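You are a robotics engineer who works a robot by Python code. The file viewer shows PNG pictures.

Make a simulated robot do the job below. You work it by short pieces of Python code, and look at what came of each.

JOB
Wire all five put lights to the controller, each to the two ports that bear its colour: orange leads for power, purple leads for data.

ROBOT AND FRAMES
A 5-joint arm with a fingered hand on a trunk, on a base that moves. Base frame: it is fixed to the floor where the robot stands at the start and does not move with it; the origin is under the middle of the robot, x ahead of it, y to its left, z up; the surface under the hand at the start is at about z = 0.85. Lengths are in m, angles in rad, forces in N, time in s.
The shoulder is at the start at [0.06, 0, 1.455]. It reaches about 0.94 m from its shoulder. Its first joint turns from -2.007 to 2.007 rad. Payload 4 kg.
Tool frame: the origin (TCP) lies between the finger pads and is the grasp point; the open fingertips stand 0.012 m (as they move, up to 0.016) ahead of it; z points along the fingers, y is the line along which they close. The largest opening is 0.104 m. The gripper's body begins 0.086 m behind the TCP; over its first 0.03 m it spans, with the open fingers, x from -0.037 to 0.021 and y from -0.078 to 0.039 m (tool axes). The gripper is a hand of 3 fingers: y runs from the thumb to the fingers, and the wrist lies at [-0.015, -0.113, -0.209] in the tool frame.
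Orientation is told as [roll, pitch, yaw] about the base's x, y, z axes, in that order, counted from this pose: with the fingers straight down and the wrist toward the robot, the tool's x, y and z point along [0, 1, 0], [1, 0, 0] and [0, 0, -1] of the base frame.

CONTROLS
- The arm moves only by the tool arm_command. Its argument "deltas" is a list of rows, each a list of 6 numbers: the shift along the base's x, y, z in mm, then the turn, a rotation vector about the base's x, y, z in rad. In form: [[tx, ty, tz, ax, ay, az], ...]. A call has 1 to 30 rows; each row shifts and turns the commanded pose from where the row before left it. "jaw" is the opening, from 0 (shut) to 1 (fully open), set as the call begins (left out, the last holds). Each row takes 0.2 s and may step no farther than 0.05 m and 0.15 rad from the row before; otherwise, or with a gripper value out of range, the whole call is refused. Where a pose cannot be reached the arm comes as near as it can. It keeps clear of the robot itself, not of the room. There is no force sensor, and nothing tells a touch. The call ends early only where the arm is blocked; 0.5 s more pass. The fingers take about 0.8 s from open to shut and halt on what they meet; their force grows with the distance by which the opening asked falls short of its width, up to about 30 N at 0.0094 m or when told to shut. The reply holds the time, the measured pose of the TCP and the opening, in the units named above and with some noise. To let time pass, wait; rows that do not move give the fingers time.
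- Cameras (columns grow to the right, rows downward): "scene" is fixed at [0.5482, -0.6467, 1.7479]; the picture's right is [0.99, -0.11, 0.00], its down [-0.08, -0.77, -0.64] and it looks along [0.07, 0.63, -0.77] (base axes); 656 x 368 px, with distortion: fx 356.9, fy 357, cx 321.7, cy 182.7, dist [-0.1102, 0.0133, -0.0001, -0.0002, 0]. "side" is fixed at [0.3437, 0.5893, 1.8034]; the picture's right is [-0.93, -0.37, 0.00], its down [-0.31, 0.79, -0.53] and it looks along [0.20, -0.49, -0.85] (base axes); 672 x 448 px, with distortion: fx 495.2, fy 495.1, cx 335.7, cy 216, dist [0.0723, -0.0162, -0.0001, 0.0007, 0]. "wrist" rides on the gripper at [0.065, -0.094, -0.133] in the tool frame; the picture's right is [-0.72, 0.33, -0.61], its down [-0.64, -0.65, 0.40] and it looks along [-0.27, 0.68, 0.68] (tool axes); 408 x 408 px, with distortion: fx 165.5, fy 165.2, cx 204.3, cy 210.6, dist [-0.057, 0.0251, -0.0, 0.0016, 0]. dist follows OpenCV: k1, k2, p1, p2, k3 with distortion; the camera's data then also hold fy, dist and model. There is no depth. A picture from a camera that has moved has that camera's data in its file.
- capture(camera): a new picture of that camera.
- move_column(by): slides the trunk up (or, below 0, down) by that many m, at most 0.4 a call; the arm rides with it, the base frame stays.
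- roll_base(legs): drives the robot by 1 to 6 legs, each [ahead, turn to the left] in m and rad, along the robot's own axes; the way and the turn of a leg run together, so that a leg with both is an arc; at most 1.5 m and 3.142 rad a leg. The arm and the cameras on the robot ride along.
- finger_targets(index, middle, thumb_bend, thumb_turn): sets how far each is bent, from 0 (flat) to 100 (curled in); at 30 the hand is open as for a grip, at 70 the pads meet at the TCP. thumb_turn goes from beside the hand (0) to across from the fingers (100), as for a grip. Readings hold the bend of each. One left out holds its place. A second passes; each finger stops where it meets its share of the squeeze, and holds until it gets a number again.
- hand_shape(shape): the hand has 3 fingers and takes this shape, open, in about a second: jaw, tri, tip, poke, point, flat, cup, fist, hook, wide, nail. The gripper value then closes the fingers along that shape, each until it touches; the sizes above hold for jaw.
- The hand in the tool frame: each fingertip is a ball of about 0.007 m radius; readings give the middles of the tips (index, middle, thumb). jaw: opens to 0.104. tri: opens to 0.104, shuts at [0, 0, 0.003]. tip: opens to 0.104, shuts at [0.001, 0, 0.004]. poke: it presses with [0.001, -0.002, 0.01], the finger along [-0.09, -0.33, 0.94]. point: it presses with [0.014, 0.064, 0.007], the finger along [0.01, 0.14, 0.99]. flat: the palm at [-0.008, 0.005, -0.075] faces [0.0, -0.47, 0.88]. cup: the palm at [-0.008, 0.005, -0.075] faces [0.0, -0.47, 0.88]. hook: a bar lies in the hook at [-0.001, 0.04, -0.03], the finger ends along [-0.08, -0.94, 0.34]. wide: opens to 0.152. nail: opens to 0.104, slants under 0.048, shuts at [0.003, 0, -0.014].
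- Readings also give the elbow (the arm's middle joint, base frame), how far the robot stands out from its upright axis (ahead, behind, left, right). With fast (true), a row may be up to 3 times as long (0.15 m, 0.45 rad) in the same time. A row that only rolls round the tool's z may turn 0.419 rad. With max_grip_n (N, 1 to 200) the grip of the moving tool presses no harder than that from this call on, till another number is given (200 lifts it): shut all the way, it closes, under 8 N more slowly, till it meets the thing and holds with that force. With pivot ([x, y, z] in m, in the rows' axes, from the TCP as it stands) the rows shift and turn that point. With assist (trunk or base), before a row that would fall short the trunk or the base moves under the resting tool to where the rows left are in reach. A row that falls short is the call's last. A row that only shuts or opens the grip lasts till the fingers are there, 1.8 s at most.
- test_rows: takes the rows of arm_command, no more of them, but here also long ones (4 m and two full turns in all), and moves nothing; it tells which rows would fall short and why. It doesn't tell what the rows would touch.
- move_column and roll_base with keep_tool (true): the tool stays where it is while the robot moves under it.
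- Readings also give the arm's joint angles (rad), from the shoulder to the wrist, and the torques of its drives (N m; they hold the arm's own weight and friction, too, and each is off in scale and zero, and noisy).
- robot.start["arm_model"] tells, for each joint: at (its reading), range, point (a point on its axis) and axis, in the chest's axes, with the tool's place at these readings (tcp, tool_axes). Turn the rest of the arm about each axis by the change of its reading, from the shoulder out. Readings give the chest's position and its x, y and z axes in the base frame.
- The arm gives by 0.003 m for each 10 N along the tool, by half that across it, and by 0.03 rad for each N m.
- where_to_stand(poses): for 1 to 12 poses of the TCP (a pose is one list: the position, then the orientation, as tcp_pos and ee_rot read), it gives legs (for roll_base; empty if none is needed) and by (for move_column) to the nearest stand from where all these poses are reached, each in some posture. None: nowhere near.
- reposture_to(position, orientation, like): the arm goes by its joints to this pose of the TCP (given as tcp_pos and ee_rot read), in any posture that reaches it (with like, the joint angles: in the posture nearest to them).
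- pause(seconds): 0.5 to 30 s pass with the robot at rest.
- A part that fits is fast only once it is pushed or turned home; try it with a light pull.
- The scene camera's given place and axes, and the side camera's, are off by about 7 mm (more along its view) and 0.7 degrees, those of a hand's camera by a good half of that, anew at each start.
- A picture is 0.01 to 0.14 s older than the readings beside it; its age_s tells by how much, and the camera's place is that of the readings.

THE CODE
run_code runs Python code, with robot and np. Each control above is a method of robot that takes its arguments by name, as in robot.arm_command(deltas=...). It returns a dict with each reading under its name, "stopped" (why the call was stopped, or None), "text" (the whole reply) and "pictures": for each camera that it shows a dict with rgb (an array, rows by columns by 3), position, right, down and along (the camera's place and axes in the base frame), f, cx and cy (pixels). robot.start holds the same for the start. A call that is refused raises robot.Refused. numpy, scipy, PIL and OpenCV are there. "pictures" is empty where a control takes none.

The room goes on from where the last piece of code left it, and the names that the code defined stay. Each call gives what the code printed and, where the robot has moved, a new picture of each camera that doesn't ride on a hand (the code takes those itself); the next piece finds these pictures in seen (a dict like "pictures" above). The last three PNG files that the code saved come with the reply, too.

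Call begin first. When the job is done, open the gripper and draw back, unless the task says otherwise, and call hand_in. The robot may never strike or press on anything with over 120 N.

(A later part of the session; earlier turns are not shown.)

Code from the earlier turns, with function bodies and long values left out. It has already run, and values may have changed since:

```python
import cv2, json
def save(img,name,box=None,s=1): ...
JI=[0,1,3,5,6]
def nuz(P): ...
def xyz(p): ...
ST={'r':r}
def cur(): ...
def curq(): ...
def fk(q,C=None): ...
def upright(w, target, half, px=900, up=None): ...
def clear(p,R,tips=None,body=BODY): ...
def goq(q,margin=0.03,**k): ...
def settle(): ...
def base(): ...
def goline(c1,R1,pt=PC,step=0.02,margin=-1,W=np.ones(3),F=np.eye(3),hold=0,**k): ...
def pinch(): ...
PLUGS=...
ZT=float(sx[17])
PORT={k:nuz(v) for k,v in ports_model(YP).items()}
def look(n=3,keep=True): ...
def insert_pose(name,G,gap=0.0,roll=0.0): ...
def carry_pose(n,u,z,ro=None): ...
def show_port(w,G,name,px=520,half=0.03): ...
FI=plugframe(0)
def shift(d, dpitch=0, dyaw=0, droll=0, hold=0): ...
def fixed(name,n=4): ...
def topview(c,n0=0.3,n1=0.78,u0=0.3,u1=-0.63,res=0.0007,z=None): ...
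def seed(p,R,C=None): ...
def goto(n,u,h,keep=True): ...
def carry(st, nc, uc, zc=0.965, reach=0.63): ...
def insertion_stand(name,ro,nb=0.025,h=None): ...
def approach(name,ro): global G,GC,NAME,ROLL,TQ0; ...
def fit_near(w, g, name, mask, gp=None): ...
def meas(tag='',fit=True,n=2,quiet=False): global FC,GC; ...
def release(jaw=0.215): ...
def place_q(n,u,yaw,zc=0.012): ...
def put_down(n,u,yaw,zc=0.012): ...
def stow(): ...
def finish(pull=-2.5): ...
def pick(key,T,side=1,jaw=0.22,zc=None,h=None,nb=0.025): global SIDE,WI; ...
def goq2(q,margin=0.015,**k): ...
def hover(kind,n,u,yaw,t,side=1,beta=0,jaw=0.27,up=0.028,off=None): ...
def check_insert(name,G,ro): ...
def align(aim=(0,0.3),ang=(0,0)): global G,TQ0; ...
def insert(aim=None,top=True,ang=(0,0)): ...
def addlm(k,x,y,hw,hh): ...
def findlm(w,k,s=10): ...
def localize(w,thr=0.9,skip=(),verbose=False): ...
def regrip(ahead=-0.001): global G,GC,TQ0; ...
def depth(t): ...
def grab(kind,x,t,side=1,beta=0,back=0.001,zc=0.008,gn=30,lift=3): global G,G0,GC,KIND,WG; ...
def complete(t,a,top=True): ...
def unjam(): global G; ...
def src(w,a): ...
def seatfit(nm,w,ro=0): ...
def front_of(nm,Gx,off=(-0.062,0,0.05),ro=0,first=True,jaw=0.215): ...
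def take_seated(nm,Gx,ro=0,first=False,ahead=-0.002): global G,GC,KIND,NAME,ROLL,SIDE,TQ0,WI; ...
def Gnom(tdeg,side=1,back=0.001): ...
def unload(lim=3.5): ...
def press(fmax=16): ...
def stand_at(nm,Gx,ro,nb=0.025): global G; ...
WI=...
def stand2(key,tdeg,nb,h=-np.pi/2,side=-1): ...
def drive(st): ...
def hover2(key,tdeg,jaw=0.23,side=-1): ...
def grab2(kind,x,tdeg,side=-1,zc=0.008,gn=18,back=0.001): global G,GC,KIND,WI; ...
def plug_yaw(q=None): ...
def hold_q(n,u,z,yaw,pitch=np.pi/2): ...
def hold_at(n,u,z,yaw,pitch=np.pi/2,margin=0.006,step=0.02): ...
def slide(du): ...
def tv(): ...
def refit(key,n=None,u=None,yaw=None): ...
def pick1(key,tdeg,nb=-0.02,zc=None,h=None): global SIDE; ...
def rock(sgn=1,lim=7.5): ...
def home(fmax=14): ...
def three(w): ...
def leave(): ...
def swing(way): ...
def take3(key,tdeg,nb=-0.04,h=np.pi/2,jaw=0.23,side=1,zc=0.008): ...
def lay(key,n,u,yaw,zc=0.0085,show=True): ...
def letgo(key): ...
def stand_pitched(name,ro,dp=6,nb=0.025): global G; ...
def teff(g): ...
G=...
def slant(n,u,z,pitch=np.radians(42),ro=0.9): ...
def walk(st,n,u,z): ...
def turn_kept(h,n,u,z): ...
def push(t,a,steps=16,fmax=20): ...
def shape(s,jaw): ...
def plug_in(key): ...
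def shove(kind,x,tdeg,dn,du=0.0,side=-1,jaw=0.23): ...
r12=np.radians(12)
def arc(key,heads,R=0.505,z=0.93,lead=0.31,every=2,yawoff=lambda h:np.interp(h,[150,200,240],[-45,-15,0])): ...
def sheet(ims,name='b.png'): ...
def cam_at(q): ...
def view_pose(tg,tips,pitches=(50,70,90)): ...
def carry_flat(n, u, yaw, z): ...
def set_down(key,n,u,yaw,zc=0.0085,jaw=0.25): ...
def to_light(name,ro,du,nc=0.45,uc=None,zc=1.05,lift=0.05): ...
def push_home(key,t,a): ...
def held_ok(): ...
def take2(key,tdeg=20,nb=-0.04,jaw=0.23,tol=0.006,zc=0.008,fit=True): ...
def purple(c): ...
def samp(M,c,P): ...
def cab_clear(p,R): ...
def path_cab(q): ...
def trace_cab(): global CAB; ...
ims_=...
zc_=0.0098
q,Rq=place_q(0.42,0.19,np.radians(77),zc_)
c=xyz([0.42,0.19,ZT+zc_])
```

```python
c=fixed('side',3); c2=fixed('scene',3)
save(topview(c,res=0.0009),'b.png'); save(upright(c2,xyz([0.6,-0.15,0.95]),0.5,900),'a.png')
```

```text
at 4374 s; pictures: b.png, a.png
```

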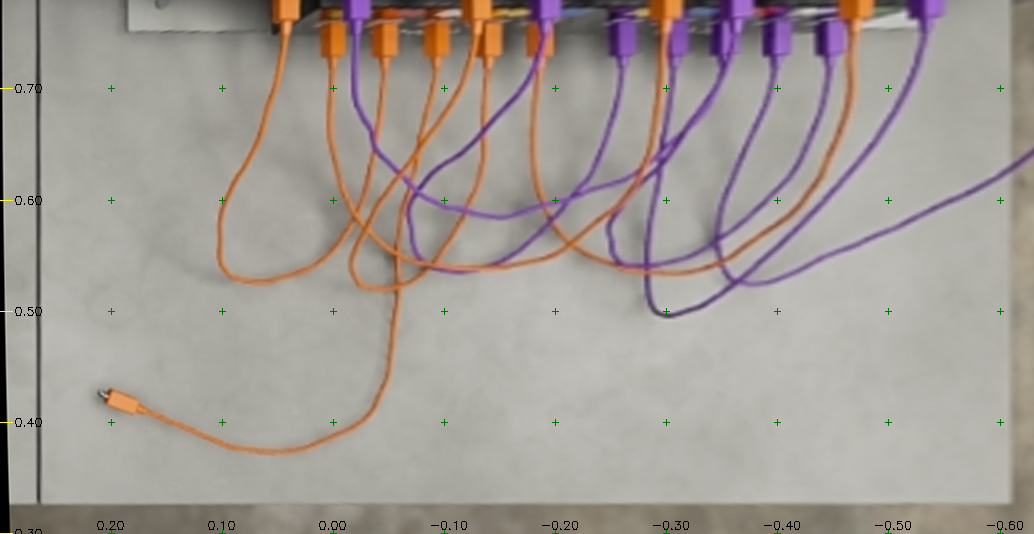

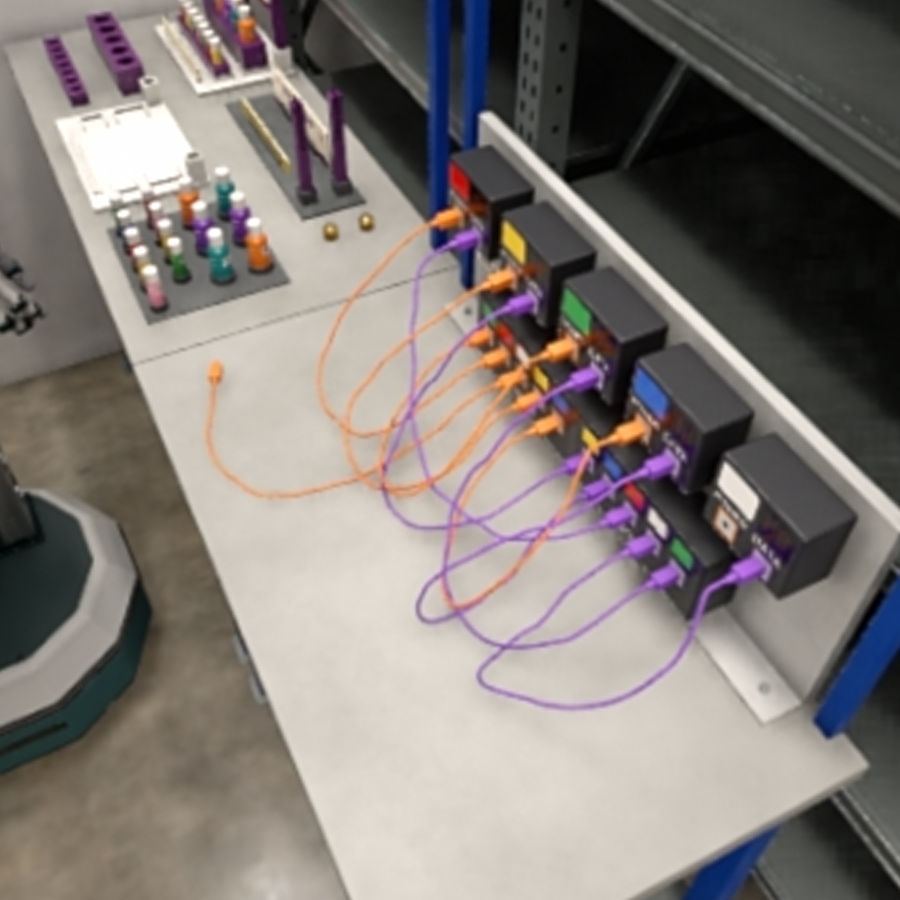

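```python
shape('tip',0.22); pick1('o1',56,nb=-0.09,zc=0.0078); print(held_ok()); print(np.round(teff(G),1), nuz(pinch()).round(3), curq().round(2))
```

```text
[-0.09 -0.11  0.45] {'psi': np.float64(26.6), 'd': np.float64(0.315), 'reach': np.float64(0.398)}
base [-0.089 -0.116  0.451]
stand [-0.09 -0.11  0.45] {'psi': np.float64(26.6), 'd': np.float64(0.315), 'reach': np.float64(0.398)}
base [-0.089 -0.116  0.451]
hover fit [0.4189 0.1896] 68.1 0.27
down [ 0.4 -2.2  0.5] dtq [ 0.7  1.  -0.2  0.1 -0.2] rot err [0.6 0.1 1. ]
closed pinch [0.4184 0.1867 0.8591] w 0.0115 tips [0.0009, 0.0125, 0.0036] [0.0007, -0.0121, 0.0022] tq [  0.25 -18.14  -0.81  -1.18   0.1 ]
closed fit [ 1.6 -0.8] 2.6 0.36
G0 vs pinch [ 2.2 -0.6 -2.3]
lifted pinch [0.4196 0.1879 0.8887] w 0.0115 tips [0.0009, 0.0125, 0.0036] [0.0007, -0.0121, 0.0022] tq [ -0.16 -16.99  -1.27  -1.12   0.11]
lift fit [ 0.3 -0.3 -0.3  0.9  2.1 -2.3] 0.53
[[0.0009, 0.0125, 0.0036], [-0.0084, -0.0025, -0.0591], [0.0007, -0.0121, 0.0022]]
True
[58.6  0.4] [0.42  0.188 0.889] [-0.02  1.03  2.2  -1.2   1.2 ]
at 4402 s; pictures: scene, side, a.png
```

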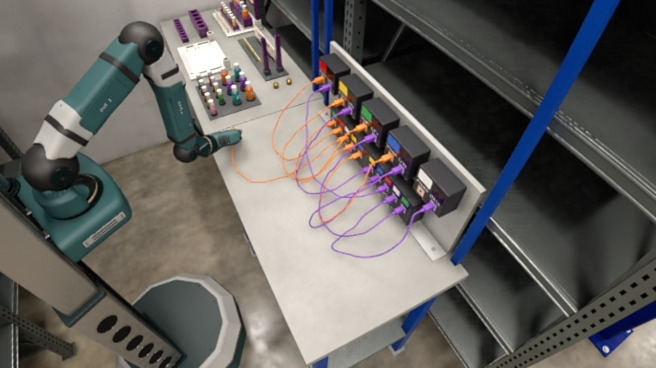

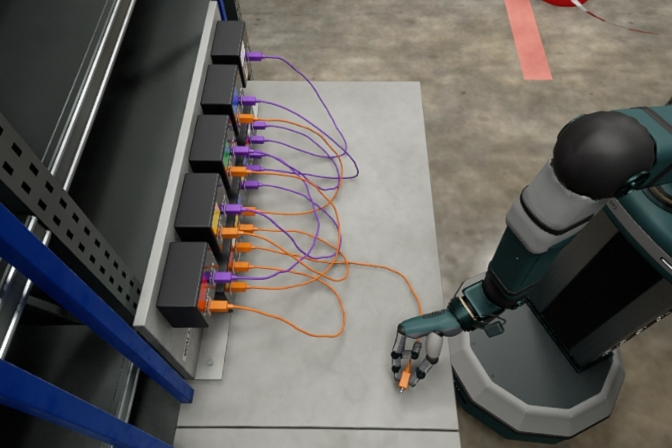

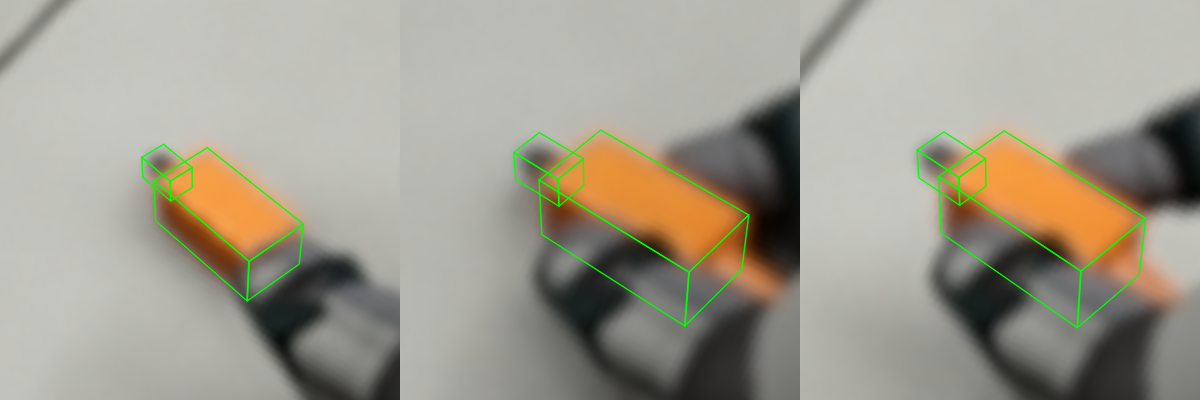

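```python
goline(pinch()+xyz([0,0,0.04]),cur()[1])
for wp in [(0.38,0.07,0.96,1.1),(0.34,-0.09,0.99,0.8),(0.36,-0.22,1.04,0.6)]:
    carry_pose(*wp); print(nuz(pinch()).round(3), curq().round(2))
print(held_ok())
c=fixed('side',2); c2=fixed('scene',2); tg=xyz([0.52,-0.15,0.93])
save(np.hstack([upright(c,tg,0.33,650),upright(c2,tg,0.33,650)]),'a.png')
```

```text
[0.381 0.071 0.959] [0.17 0.58 1.97 0.59 1.09]
[ 0.341 -0.091  0.992] [0.56 0.39 2.18 0.57 0.8 ]
[ 0.36  -0.219  1.038] [0.85 0.39 1.98 0.77 0.6 ]
[[0.0007, 0.0119, 0.0043], [-0.0075, -0.0021, -0.0585], [-0.0013, -0.0116, 0.0022]]
True
at 4411 s; pictures: scene, side, a.png
```

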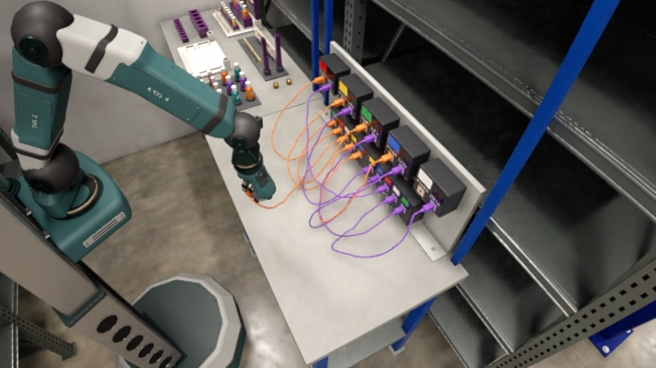

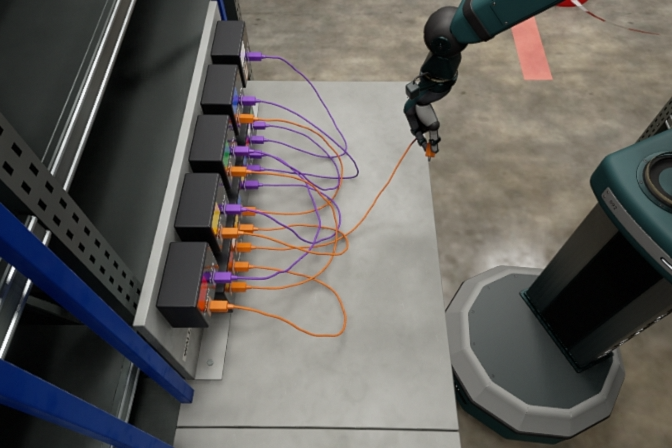

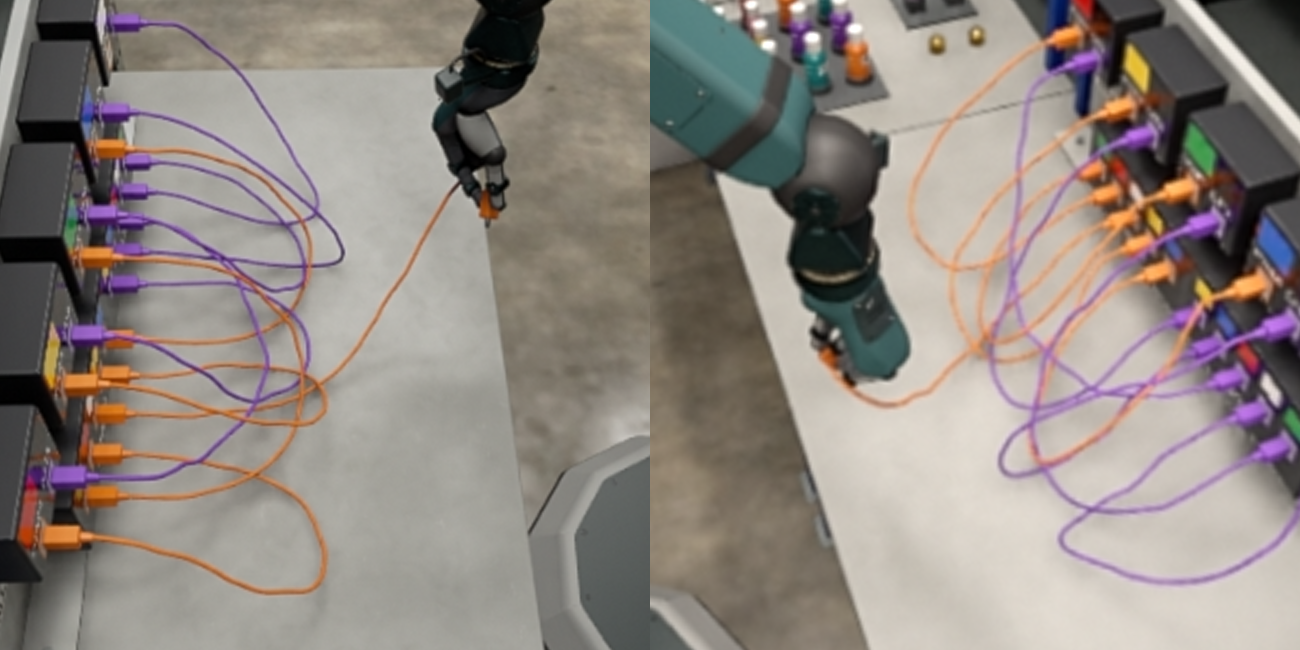

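```python
st=(0.029,PORT['LP_white'][1]+0.455,-0.35)
carry(st,0.43,-0.27,zc=1.07)
print(nuz(pinch()).round(3), curq().round(2), held_ok())
def plugdir():
    p,R=cur(); Rp=R@G[1]; d=nuz(Rp[:,0]); return np.degrees(np.arctan2(d[1],d[0])).round(1), np.degrees(np.arcsin(d[2])).round(1)
print(plugdir())
c=fixed('side',2); c2=fixed('scene',2); tg=xyz([0.52,-0.2,0.95])
save(np.hstack([upright(c,tg,0.3,650),upright(c2,tg,0.3,650)]),'a.png')
p,R,pt=insert_pose('LP_white',G,0.085,r12); q,e,er=seed(p+[0,0,0.03],R); print(np.round(q,2),e,er, nuz(p).round(3))
```

```text
carry -0.27 -0.27 -0.27
base [ 0.029  0.034 -0.349] t 4431.7
[[0.0007, 0.0119, 0.0043], [-0.0079, -0.0015, -0.0584], [-0.0019, -0.0113, 0.0021]]
[ 0.43  -0.268  1.072] [0.39 0.43 1.82 0.9  0.3 ] True
(np.float64(74.4), np.float64(-43.7))
[ 0.38  0.67  1.78 -0.32  1.34] 1.0644057926818199e-05 [-0.0425  0.0159 -0.0746] [ 0.632 -0.422  1.053]
at 4432 s; pictures: scene, side, a.png
```

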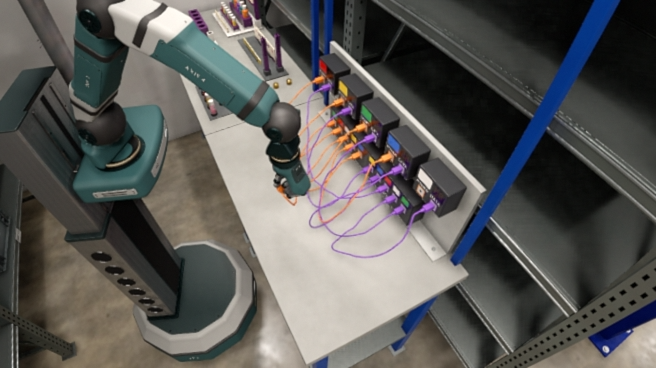

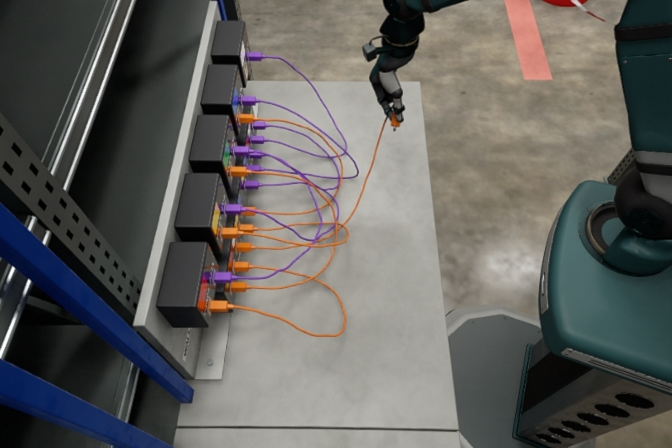

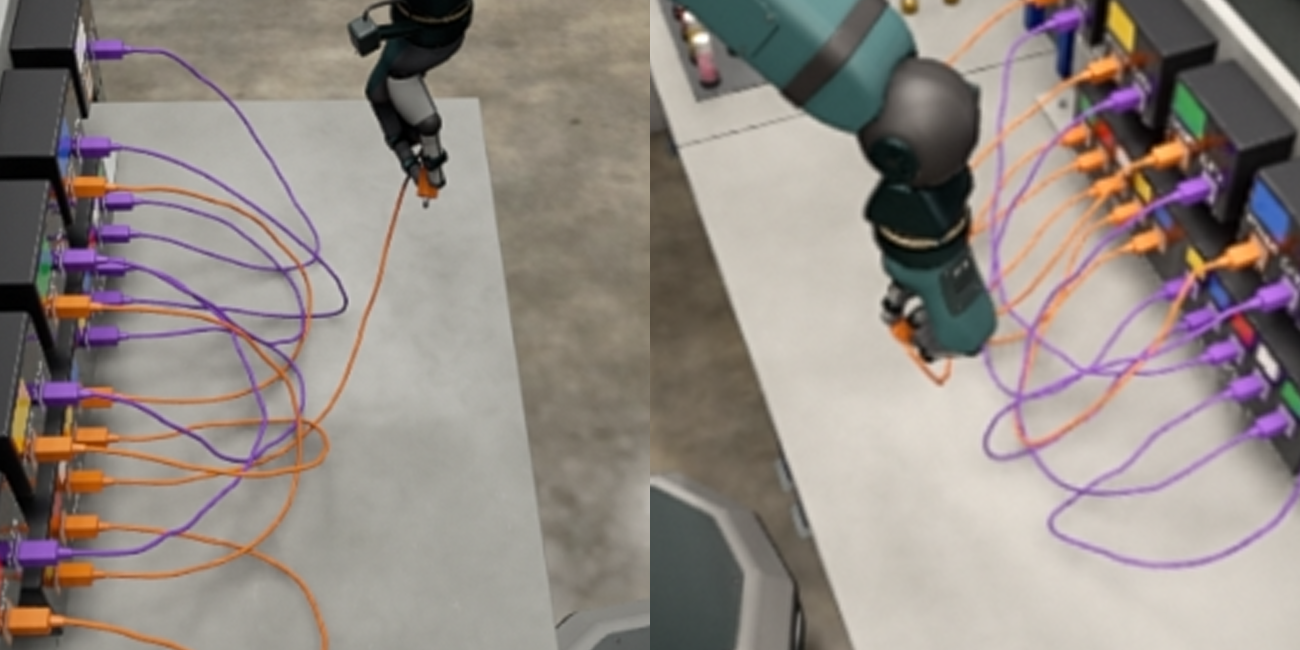

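```python
q0=curq(); q1=q.copy()
anch=xyz([0.55,-0.12,0.89])
def leadrel(qq):
    p,R=fk(qq); pp=p+R@G[0]; Rp=R@G[1]; rear=pp-0.035*Rp[:,0]; v=anch-rear; L=np.linalg.norm(v); v=Rp.T@v/L; d=nuz(Rp[:,0])
    return nuz(pp).round(3).tolist(), 'yaw %.0f pitch %.0f'%(np.degrees(np.arctan2(d[1],d[0])),np.degrees(np.arcsin(d[2]))), 'lead in plug', v.round(2).tolist(), round(L,3)
for s in np.linspace(0,1,9): print(round(s,2),leadrel(q0+s*(q1-q0)))
print(nuz((fk(q1)[1]@G[1])[:,1]),nuz((fk(q1)[1]@G[1])[:,2]))
```

```text
0.0 ([0.428, -0.266, 1.069], 'yaw 74 pitch -44', 'lead in plug', [0.96, -0.18, 0.2], np.float64(0.294))
0.12 ([0.46, -0.288, 1.053], 'yaw 60 pitch -46', 'lead in plug', [1.0, 0.07, 0.04], np.float64(0.286))
0.25 ([0.491, -0.311, 1.043], 'yaw 45 pitch -45', 'lead in plug', [0.94, 0.3, -0.14], np.float64(0.284))
0.38 ([0.522, -0.333, 1.038], 'yaw 32 pitch -41', 'lead in plug', [0.82, 0.49, -0.32], np.float64(0.288))
0.5 ([0.55, -0.354, 1.037], 'yaw 21 pitch -36', 'lead in plug', [0.63, 0.62, -0.46], np.float64(0.297))
0.62 ([0.577, -0.374, 1.042], 'yaw 12 pitch -29', 'lead in plug', [0.42, 0.7, -0.58], np.float64(0.31))
0.75 ([0.601, -0.393, 1.05], 'yaw 5 pitch -20', 'lead in plug', [0.2, 0.74, -0.64], np.float64(0.326))
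0.88 ([0.622, -0.409, 1.063], 'yaw -0 pitch -11', 'lead in plug', [-0.01, 0.74, -0.67], np.float64(0.342))
1.0 ([0.638, -0.423, 1.079], 'yaw -4 pitch -2', 'lead in plug', [-0.2, 0.72, -0.67], np.float64(0.359))
[0.079  0.9817 0.1734] [ 0.0153 -0.1752  0.9845]
at 4432 s; pictures: none, as the robot has not moved
```

```python
carry_pose(0.44,-0.17,1.06,0.45); print(leadrel(curq()))
carry_pose(0.44,-0.17,1.06,1.34); print(leadrel(curq()))
carry_pose(0.46,-0.26,1.06,1.34); print(leadrel(curq()))
print(held_ok())
c=fixed('side',2); c2=fixed('scene',2); tg=xyz([0.5,-0.22,0.98]); w=look(keep=False)
save(np.hstack([upright(c,tg,0.22,550),upright(c2,tg,0.22,550),cv2.resize(np.asarray(w['rgb'],np.float32),(550,550))]),'a.png')
```

```text
([0.437, -0.168, 1.056], 'yaw 76 pitch -44', 'lead in plug', [0.86, -0.48, 0.18], np.float64(0.236))
([0.44, -0.167, 1.056], 'yaw 24 pitch -44', 'lead in plug', [0.99, -0.13, -0.09], np.float64(0.239))
([0.459, -0.259, 1.055], 'yaw 17 pitch -44', 'lead in plug', [0.91, 0.13, -0.4], np.float64(0.265))
[[0.0007, 0.0119, 0.0043], [-0.0079, -0.0015, -0.0584], [-0.0007, -0.0116, 0.0019]]
True
at 4438 s; pictures: scene, side, a.png
```

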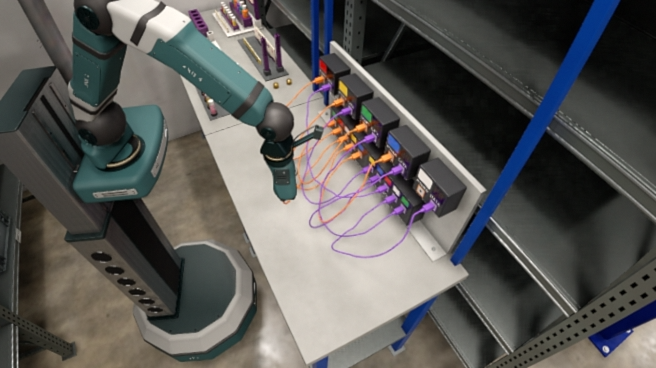

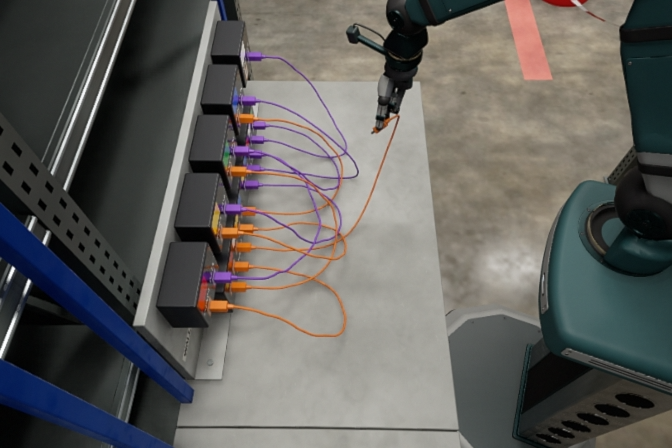

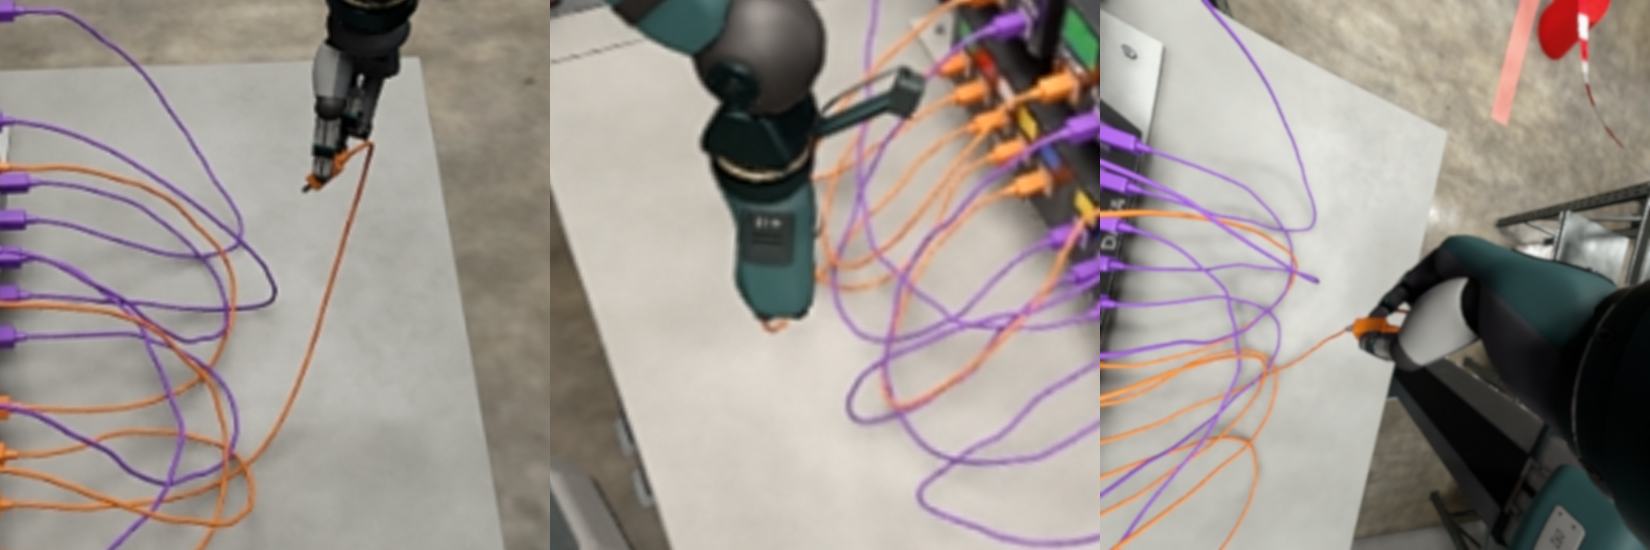

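```python
q0=curq(); p,R,pt=insert_pose('LP_white',G,0.085,r12); q1,e,er=seed(p+[0,0,0.03],R)
tq_a=np.array(ST['r']['joint torques'])[JI]
goq(q0+0.6*(q1-q0),margin=0.015); print(leadrel(curq()), held_ok())
c=fixed('side',2); c2=fixed('scene',2); tg=xyz([0.57,-0.24,0.98]); w=look(keep=False)
save(np.hstack([upright(c,tg,0.25,550),upright(c2,tg,0.25,550),cv2.resize(np.asarray(w['rgb'],np.float32),(550,550))]),'a.png')
```

```text
[[0.0007, 0.0119, 0.0043], [-0.0079, -0.0013, -0.0597], [-0.0007, -0.0116, 0.0019]]
([0.581, -0.368, 1.046], 'yaw -1 pitch -20', 'lead in plug', [0.18, 0.53, -0.83], np.float64(0.299)) True
at 4441 s; pictures: scene, side, a.png
```

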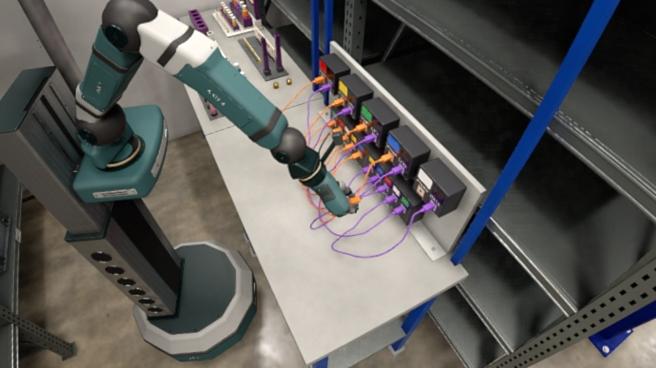

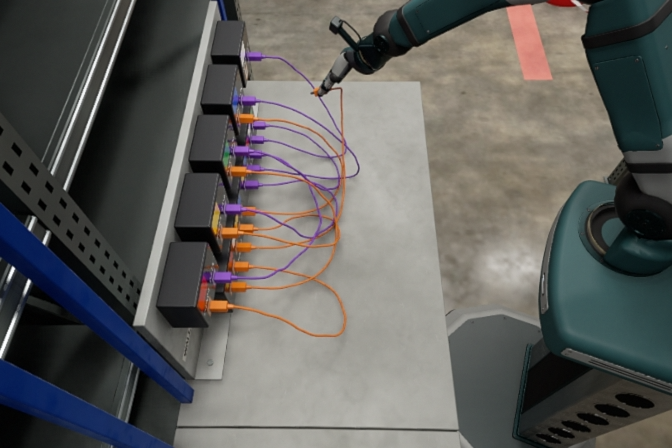

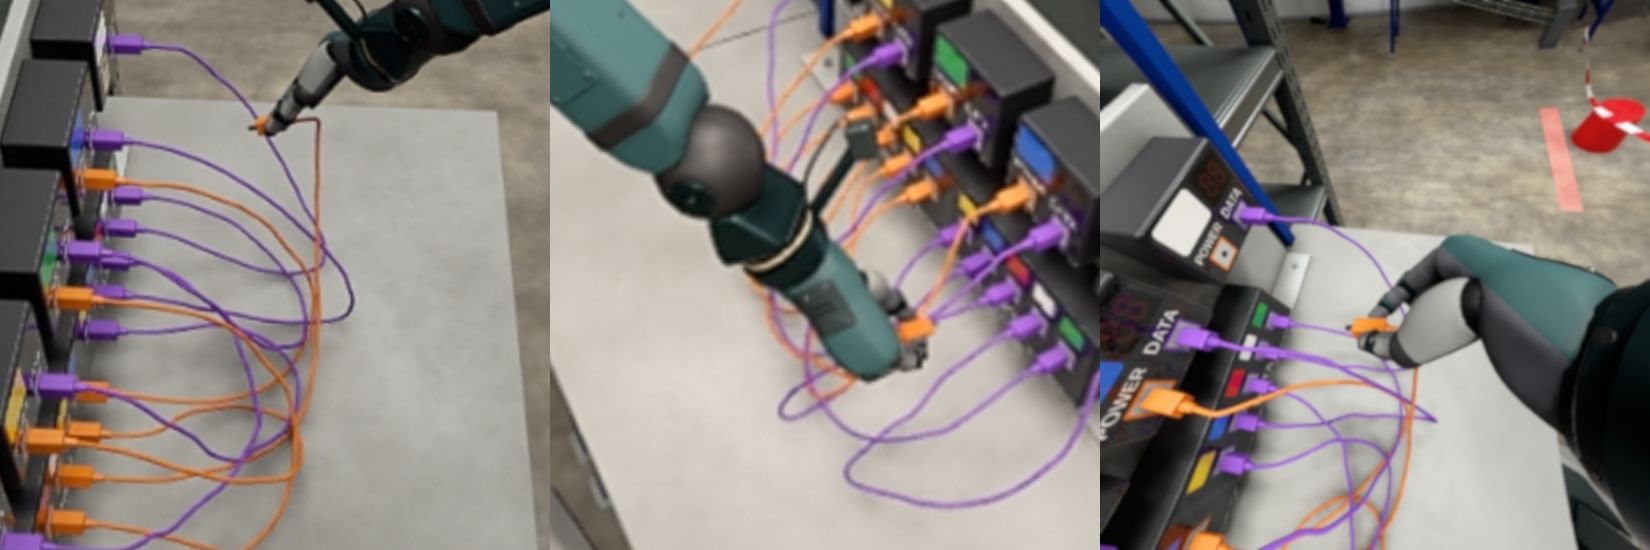

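```python
NAME='LP_white'; ROLL=r12; GC=G
p,R,pt=insert_pose(NAME,G,0.085,r12); q1,e,er=seed(p+[0,0,0.01],R); goq(q1,margin=0.015); print(leadrel(curq()), held_ok())
settle(); TQ0=np.array(ST['r']['joint torques'])[JI]
w,t,a=meas('85'); print(np.round(teff(GC),1))
c=fixed('side',2); c2=fixed('scene',2); tg=xyz([0.6,-0.24,0.98])
save(np.hstack([upright(c,tg,0.25,550),upright(c2,tg,0.25,550),cv2.resize(np.asarray(w['rgb'],np.float32),(550,550))]),'a.png')
```

```text
[[0.0007, 0.0119, 0.0043], [-0.008, -0.003, -0.0585], [-0.0003, -0.0119, 0.0026]]
([0.639, -0.423, 1.06], 'yaw -4 pitch -2', 'lead in plug', [-0.2, 0.75, -0.63], np.float64(0.349)) True
85 tip [-83.5, -2.1, 12.2] ang [-3.2, 1.6, 9.0] F [1.9, -0.7, -0.7] fit [0.2, 0.0, -0.1, -1.1, -3.1, 1.6] 0.70 np 7 0.12
[55.5 -0.3]
at 4445 s; pictures: scene, side, a.png
```

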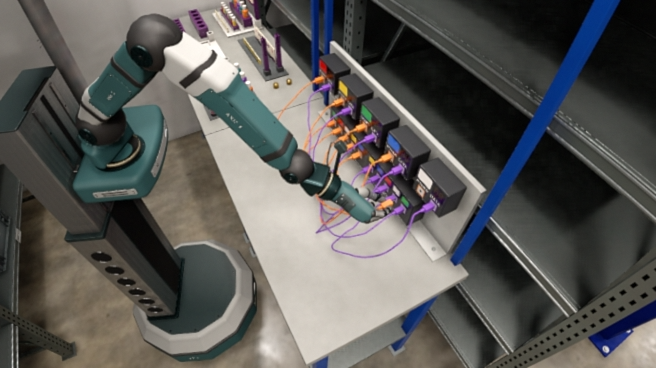

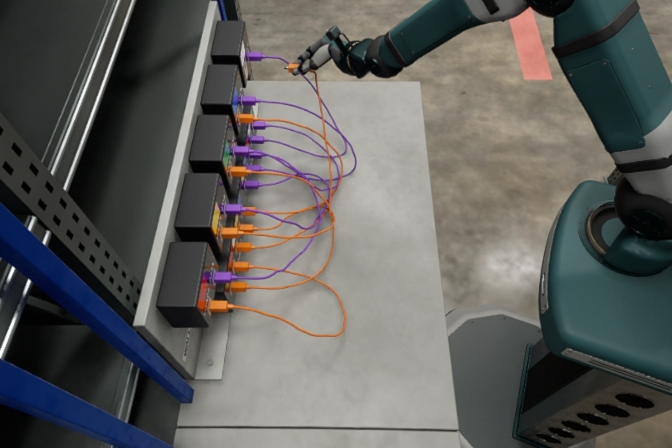

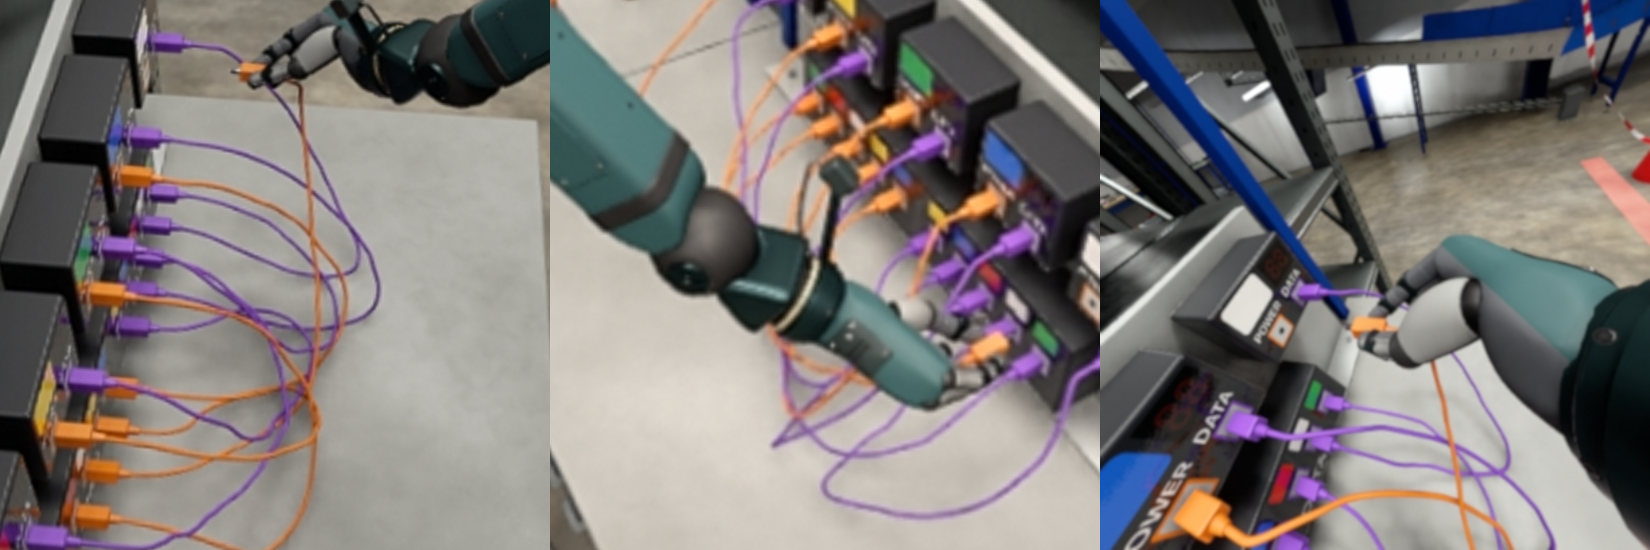

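```python
G=GC
p,R,pt=insert_pose(NAME,G,0.05,r12); goline(p+R@pt,R,pt,step=0.01,W=WI,F=FI,margin=0.003); settle(); TQ0=np.array(ST['r']['joint torques'])[JI]
w,t,a=meas('50'); print(np.round(teff(GC),1)); G=GC
p,R,pt=insert_pose(NAME,G,0.025,r12); goline(p+R@pt,R,pt,step=0.01,W=WI,F=FI,margin=0.003); settle(); TQ0=np.array(ST['r']['joint torques'])[JI]
check_insert(NAME,G,r12)
w,t,a=meas('far'); print(np.round(teff(GC),1), held_ok())
c=fixed('side',3); c2=fixed('scene',2); tg=xyz([0.62,-0.24,0.98])
save(np.hstack([upright(c,tg,0.22,700),show_port(w,GC,NAME,700,0.04)]),'a.png')
save(cv2.resize(np.asarray(w['rgb'],np.float32),(900,900),interpolation=cv2.INTER_CUBIC),'b.png')
```

```text
50 tip [-50.3, 0.1, 1.0] ang [-0.3, 3.4, 7.5] F [0.7, -0.2, -0.8] fit [-0.2, 0.3, -0.3, -0.8, -3.2, 0.6] 0.61 np 6 0.1
[52.3 -0.4]
final q [0.2952 0.9054 1.3348 0.0182 1.3844] err 0.0 [ 2.2 -0.1  0.1] clear (np.float64(0.0463), 'lights', 7) cam n [ 0.669  -0.3629  1.213 ]
far tip [-22.9, -2.7, 2.3] ang [-1.1, 3.3, 11.1] F [0.3, -0.2, -0.1] fit [0.5, -0.2, 0.1, -0.5, -3.7, -0.4] 0.49 np 4 0.12
[[0.0007, 0.0119, 0.0043], [-0.008, -0.003, -0.0585], [-0.0007, -0.0117, 0.0027]]
[48.6  0.2] True
at 4456 s; pictures: scene, side, a.png, b.png
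```

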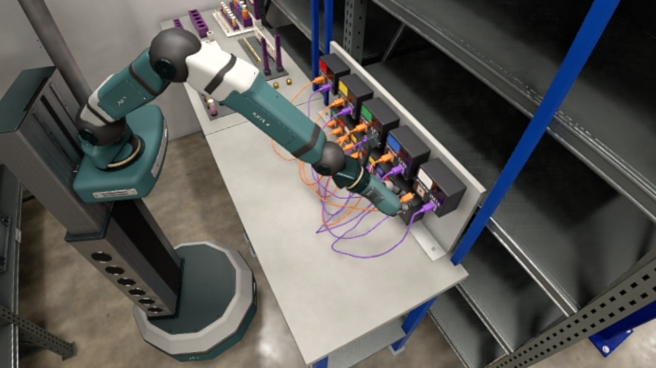

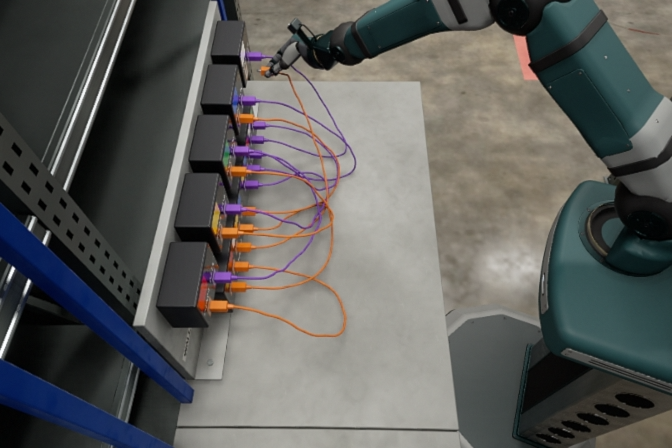

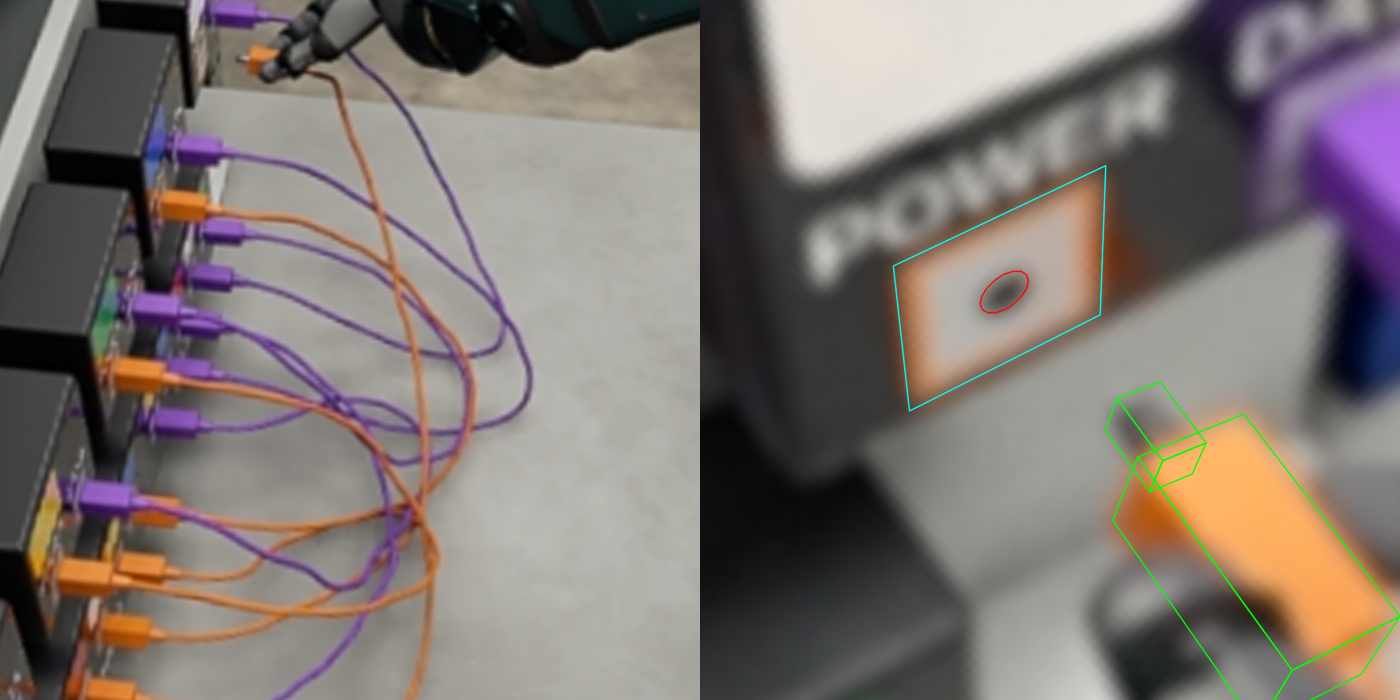

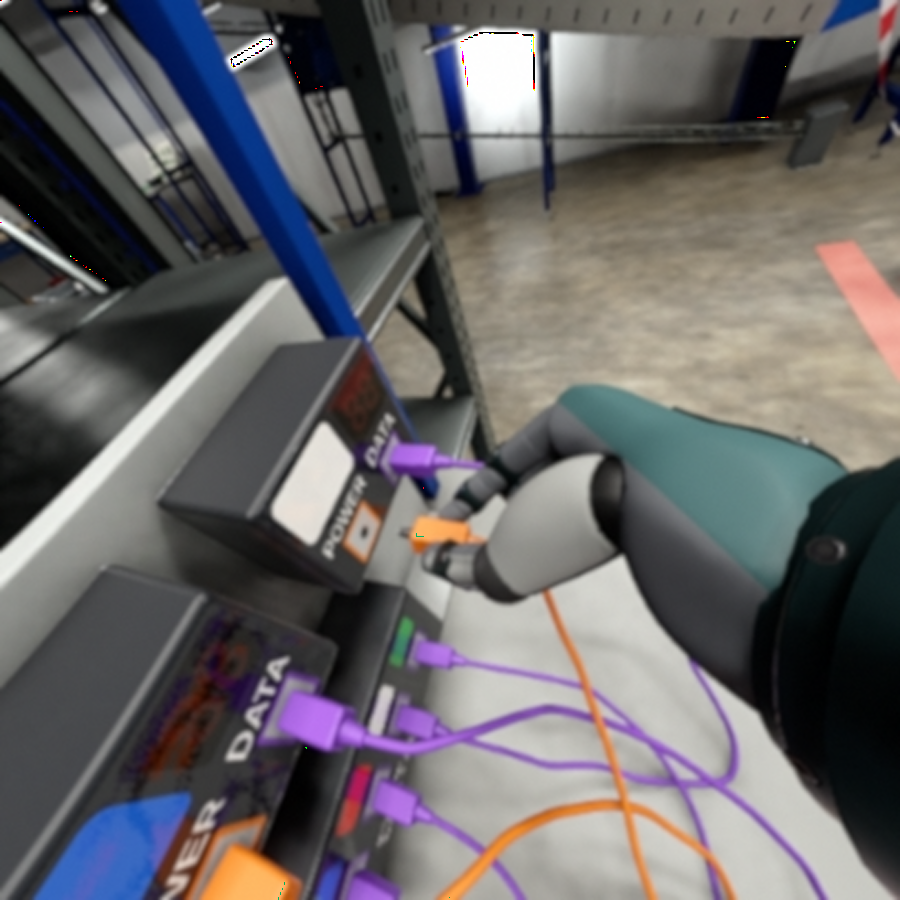

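```python
w,t,a=meas('again'); print(np.round(teff(GC),1),ST['r']['clock'])
w,t,a=align((0,0.2),(0,0)); print(np.round(teff(GC),1),ST['r']['clock'])
w,t,a=meas('check'); print(np.round(teff(GC),1),ST['r']['clock'],curq().round(2))
save(show_port(w,GC,NAME,700,0.04),'a.png')
```

```text
again tip [-22.8, -2.8, 3.0] ang [-1.3, 4.7, 11.1] F [-1.1, 0.1, 0.7] fit [0.6, -0.3, 0.2, -0.6, -5.0, -0.4] 0.49 np 4 0.12
[47.3  0.2] 4456.8
8mm tip [-9.6, 0.4, 0.8] ang [0.1, 2.6, 13.1] F [-1.3, 1.1, 1.5] fit [-0.0, 0.0, -0.1, -0.3, -2.4, 0.5] 0.52 np 4 0.12
4mm tip [-3.8, -0.8, 1.5] ang [-0.8, 3.5, 14.2] F [-2.7, 1.4, 2.8] fit [0.1, -0.1, -0.0, -0.6, -4.9, 0.2] 0.51 np 3 0.14
adj tip [-3.2, 0.0, 1.6] ang [-1.2, 4.2, 14.2] F [-1.5, 0.9, 2.0] fit [0.1, -0.0, -0.0, -0.6, -5.7, 0.0] 0.49 np 2 0.17
adj tip [-3.4, -0.4, -0.0] ang [-1.2, 4.5, 14.0] F [-1.1, 1.4, 1.8] fit [0.2, -0.1, 0.1, -0.8, -5.9, 0.1] 0.56 np 2 0.24
clear (np.float64(0.0592), 'lights', 7)
[41.4  0.8] 4466.9
check tip [-3.4, -0.2, 0.7] ang [-0.9, 6.5, 13.3] F [0.7, -0.9, -0.8] fit [0.0, 0.0, -0.1, -0.6, -2.0, 0.8] 0.53 np 2 0.23
[39.4  0.8] 4468.5 [0.31 0.88 1.33 0.14 1.31]
at 4469 s; pictures: scene, side, a.png
```

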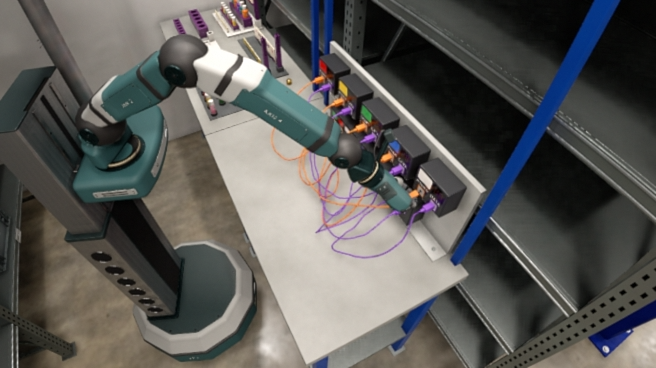

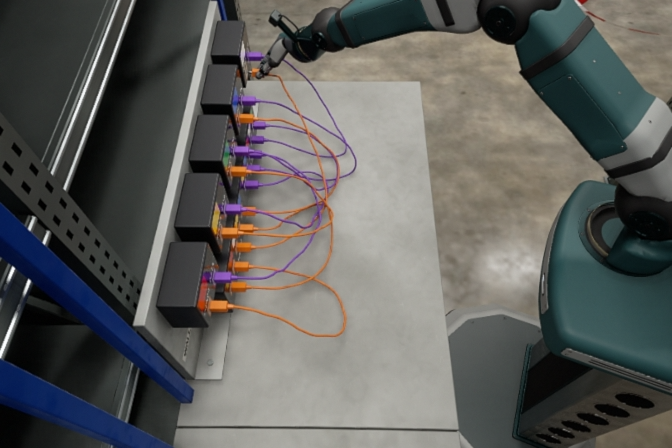

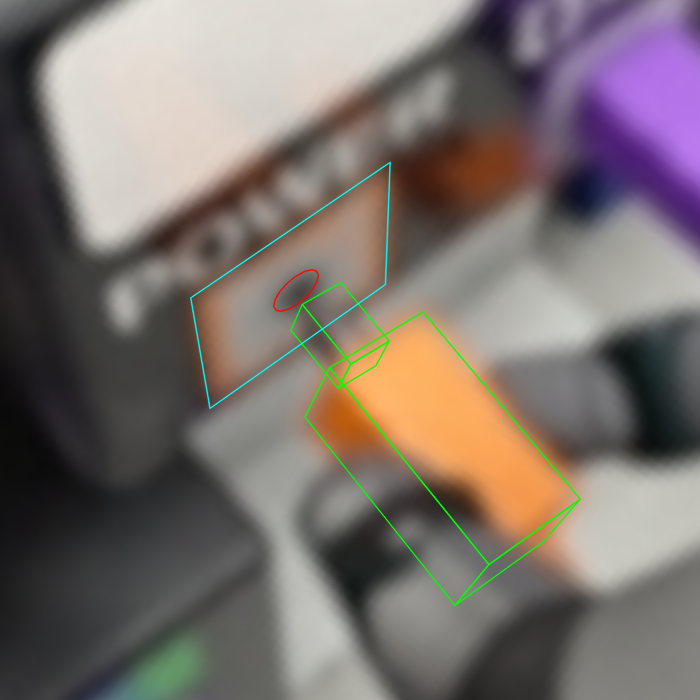

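```python
w,t,a=meas('now'); G=GC
shift([-2.6-t[0],-t[1],-0.8-t[2]],dpitch=-2.5-a[1],dyaw=-a[0])
ok=False; tq=[]
for i in range(4):
    w,t,a=meas('adj'); G=GC; tq.append(np.array(ST['r']['joint torques'])[JI])
    if abs(t[1])<0.6 and abs(t[2]+0.2)<0.6 and abs(a[1])<3.5: ok=True; break
    shift([-2.6-t[0],-0.8*t[1],-0.7-t[2]],dpitch=float(np.clip(-2-a[1],-3,0)))
print(ok,np.round(teff(GC),1),clear(*cur(),tips=[]))
if ok:
    TQ0=np.mean(tq,0)
    shift([1.2-t[0],-0.7*t[1],0.7*(-0.4-t[2])]); w,t,a=meas('enter')
    if t[0]>0.3 or FC[0]<6:
        st_,w,t,a=push(t,a); print(st_)
print(np.round(teff(GC),1),ST['r']['clock'])
save(three(w),'c.png')
```

```text
now tip [-3.4, -0.2, 0.7] ang [-1.0, 6.5, 13.4] F [0.5, -0.8, -0.8] fit [0.0, 0.0, -0.1, -0.5, -2.0, 0.7] 0.52 np 2 0.23
adj tip [-3.3, 0.7, -0.9] ang [1.3, -0.9, 18.1] F [-1.1, 0.8, 1.1] fit [-0.3, 0.3, -0.2, -0.5, -1.4, 1.3] 0.65 np 1 0
adj tip [-2.7, 0.0, 1.4] ang [-0.4, 3.6, 19.2] F [-1.2, 0.1, 1.3] fit [0.2, -0.1, 0.1, 0.3, -5.8, 0.0] 0.77 np 0 0
adj tip [-1.9, 0.2, 2.9] ang [-2.6, 7.6, 21.6] F [-1.6, 0.2, 1.0] fit [0.8, 0.4, -0.3, 0.0, -7.2, 0.5] 0.85 np 0 0
adj tip [-2.4, -3.8, 0.5] ang [-8.3, 8.5, 24.8] F [-2.0, 1.2, 2.7] fit [1.3, -0.2, 0.4, 0.5, -5.8, -3.3] 0.84 np 0 0
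False [19.1  0.6] (np.float64(0.0355), 'lights', 7)
[19.1  0.6] 4476.7
at 4477 s; pictures: scene, side, c.png
```

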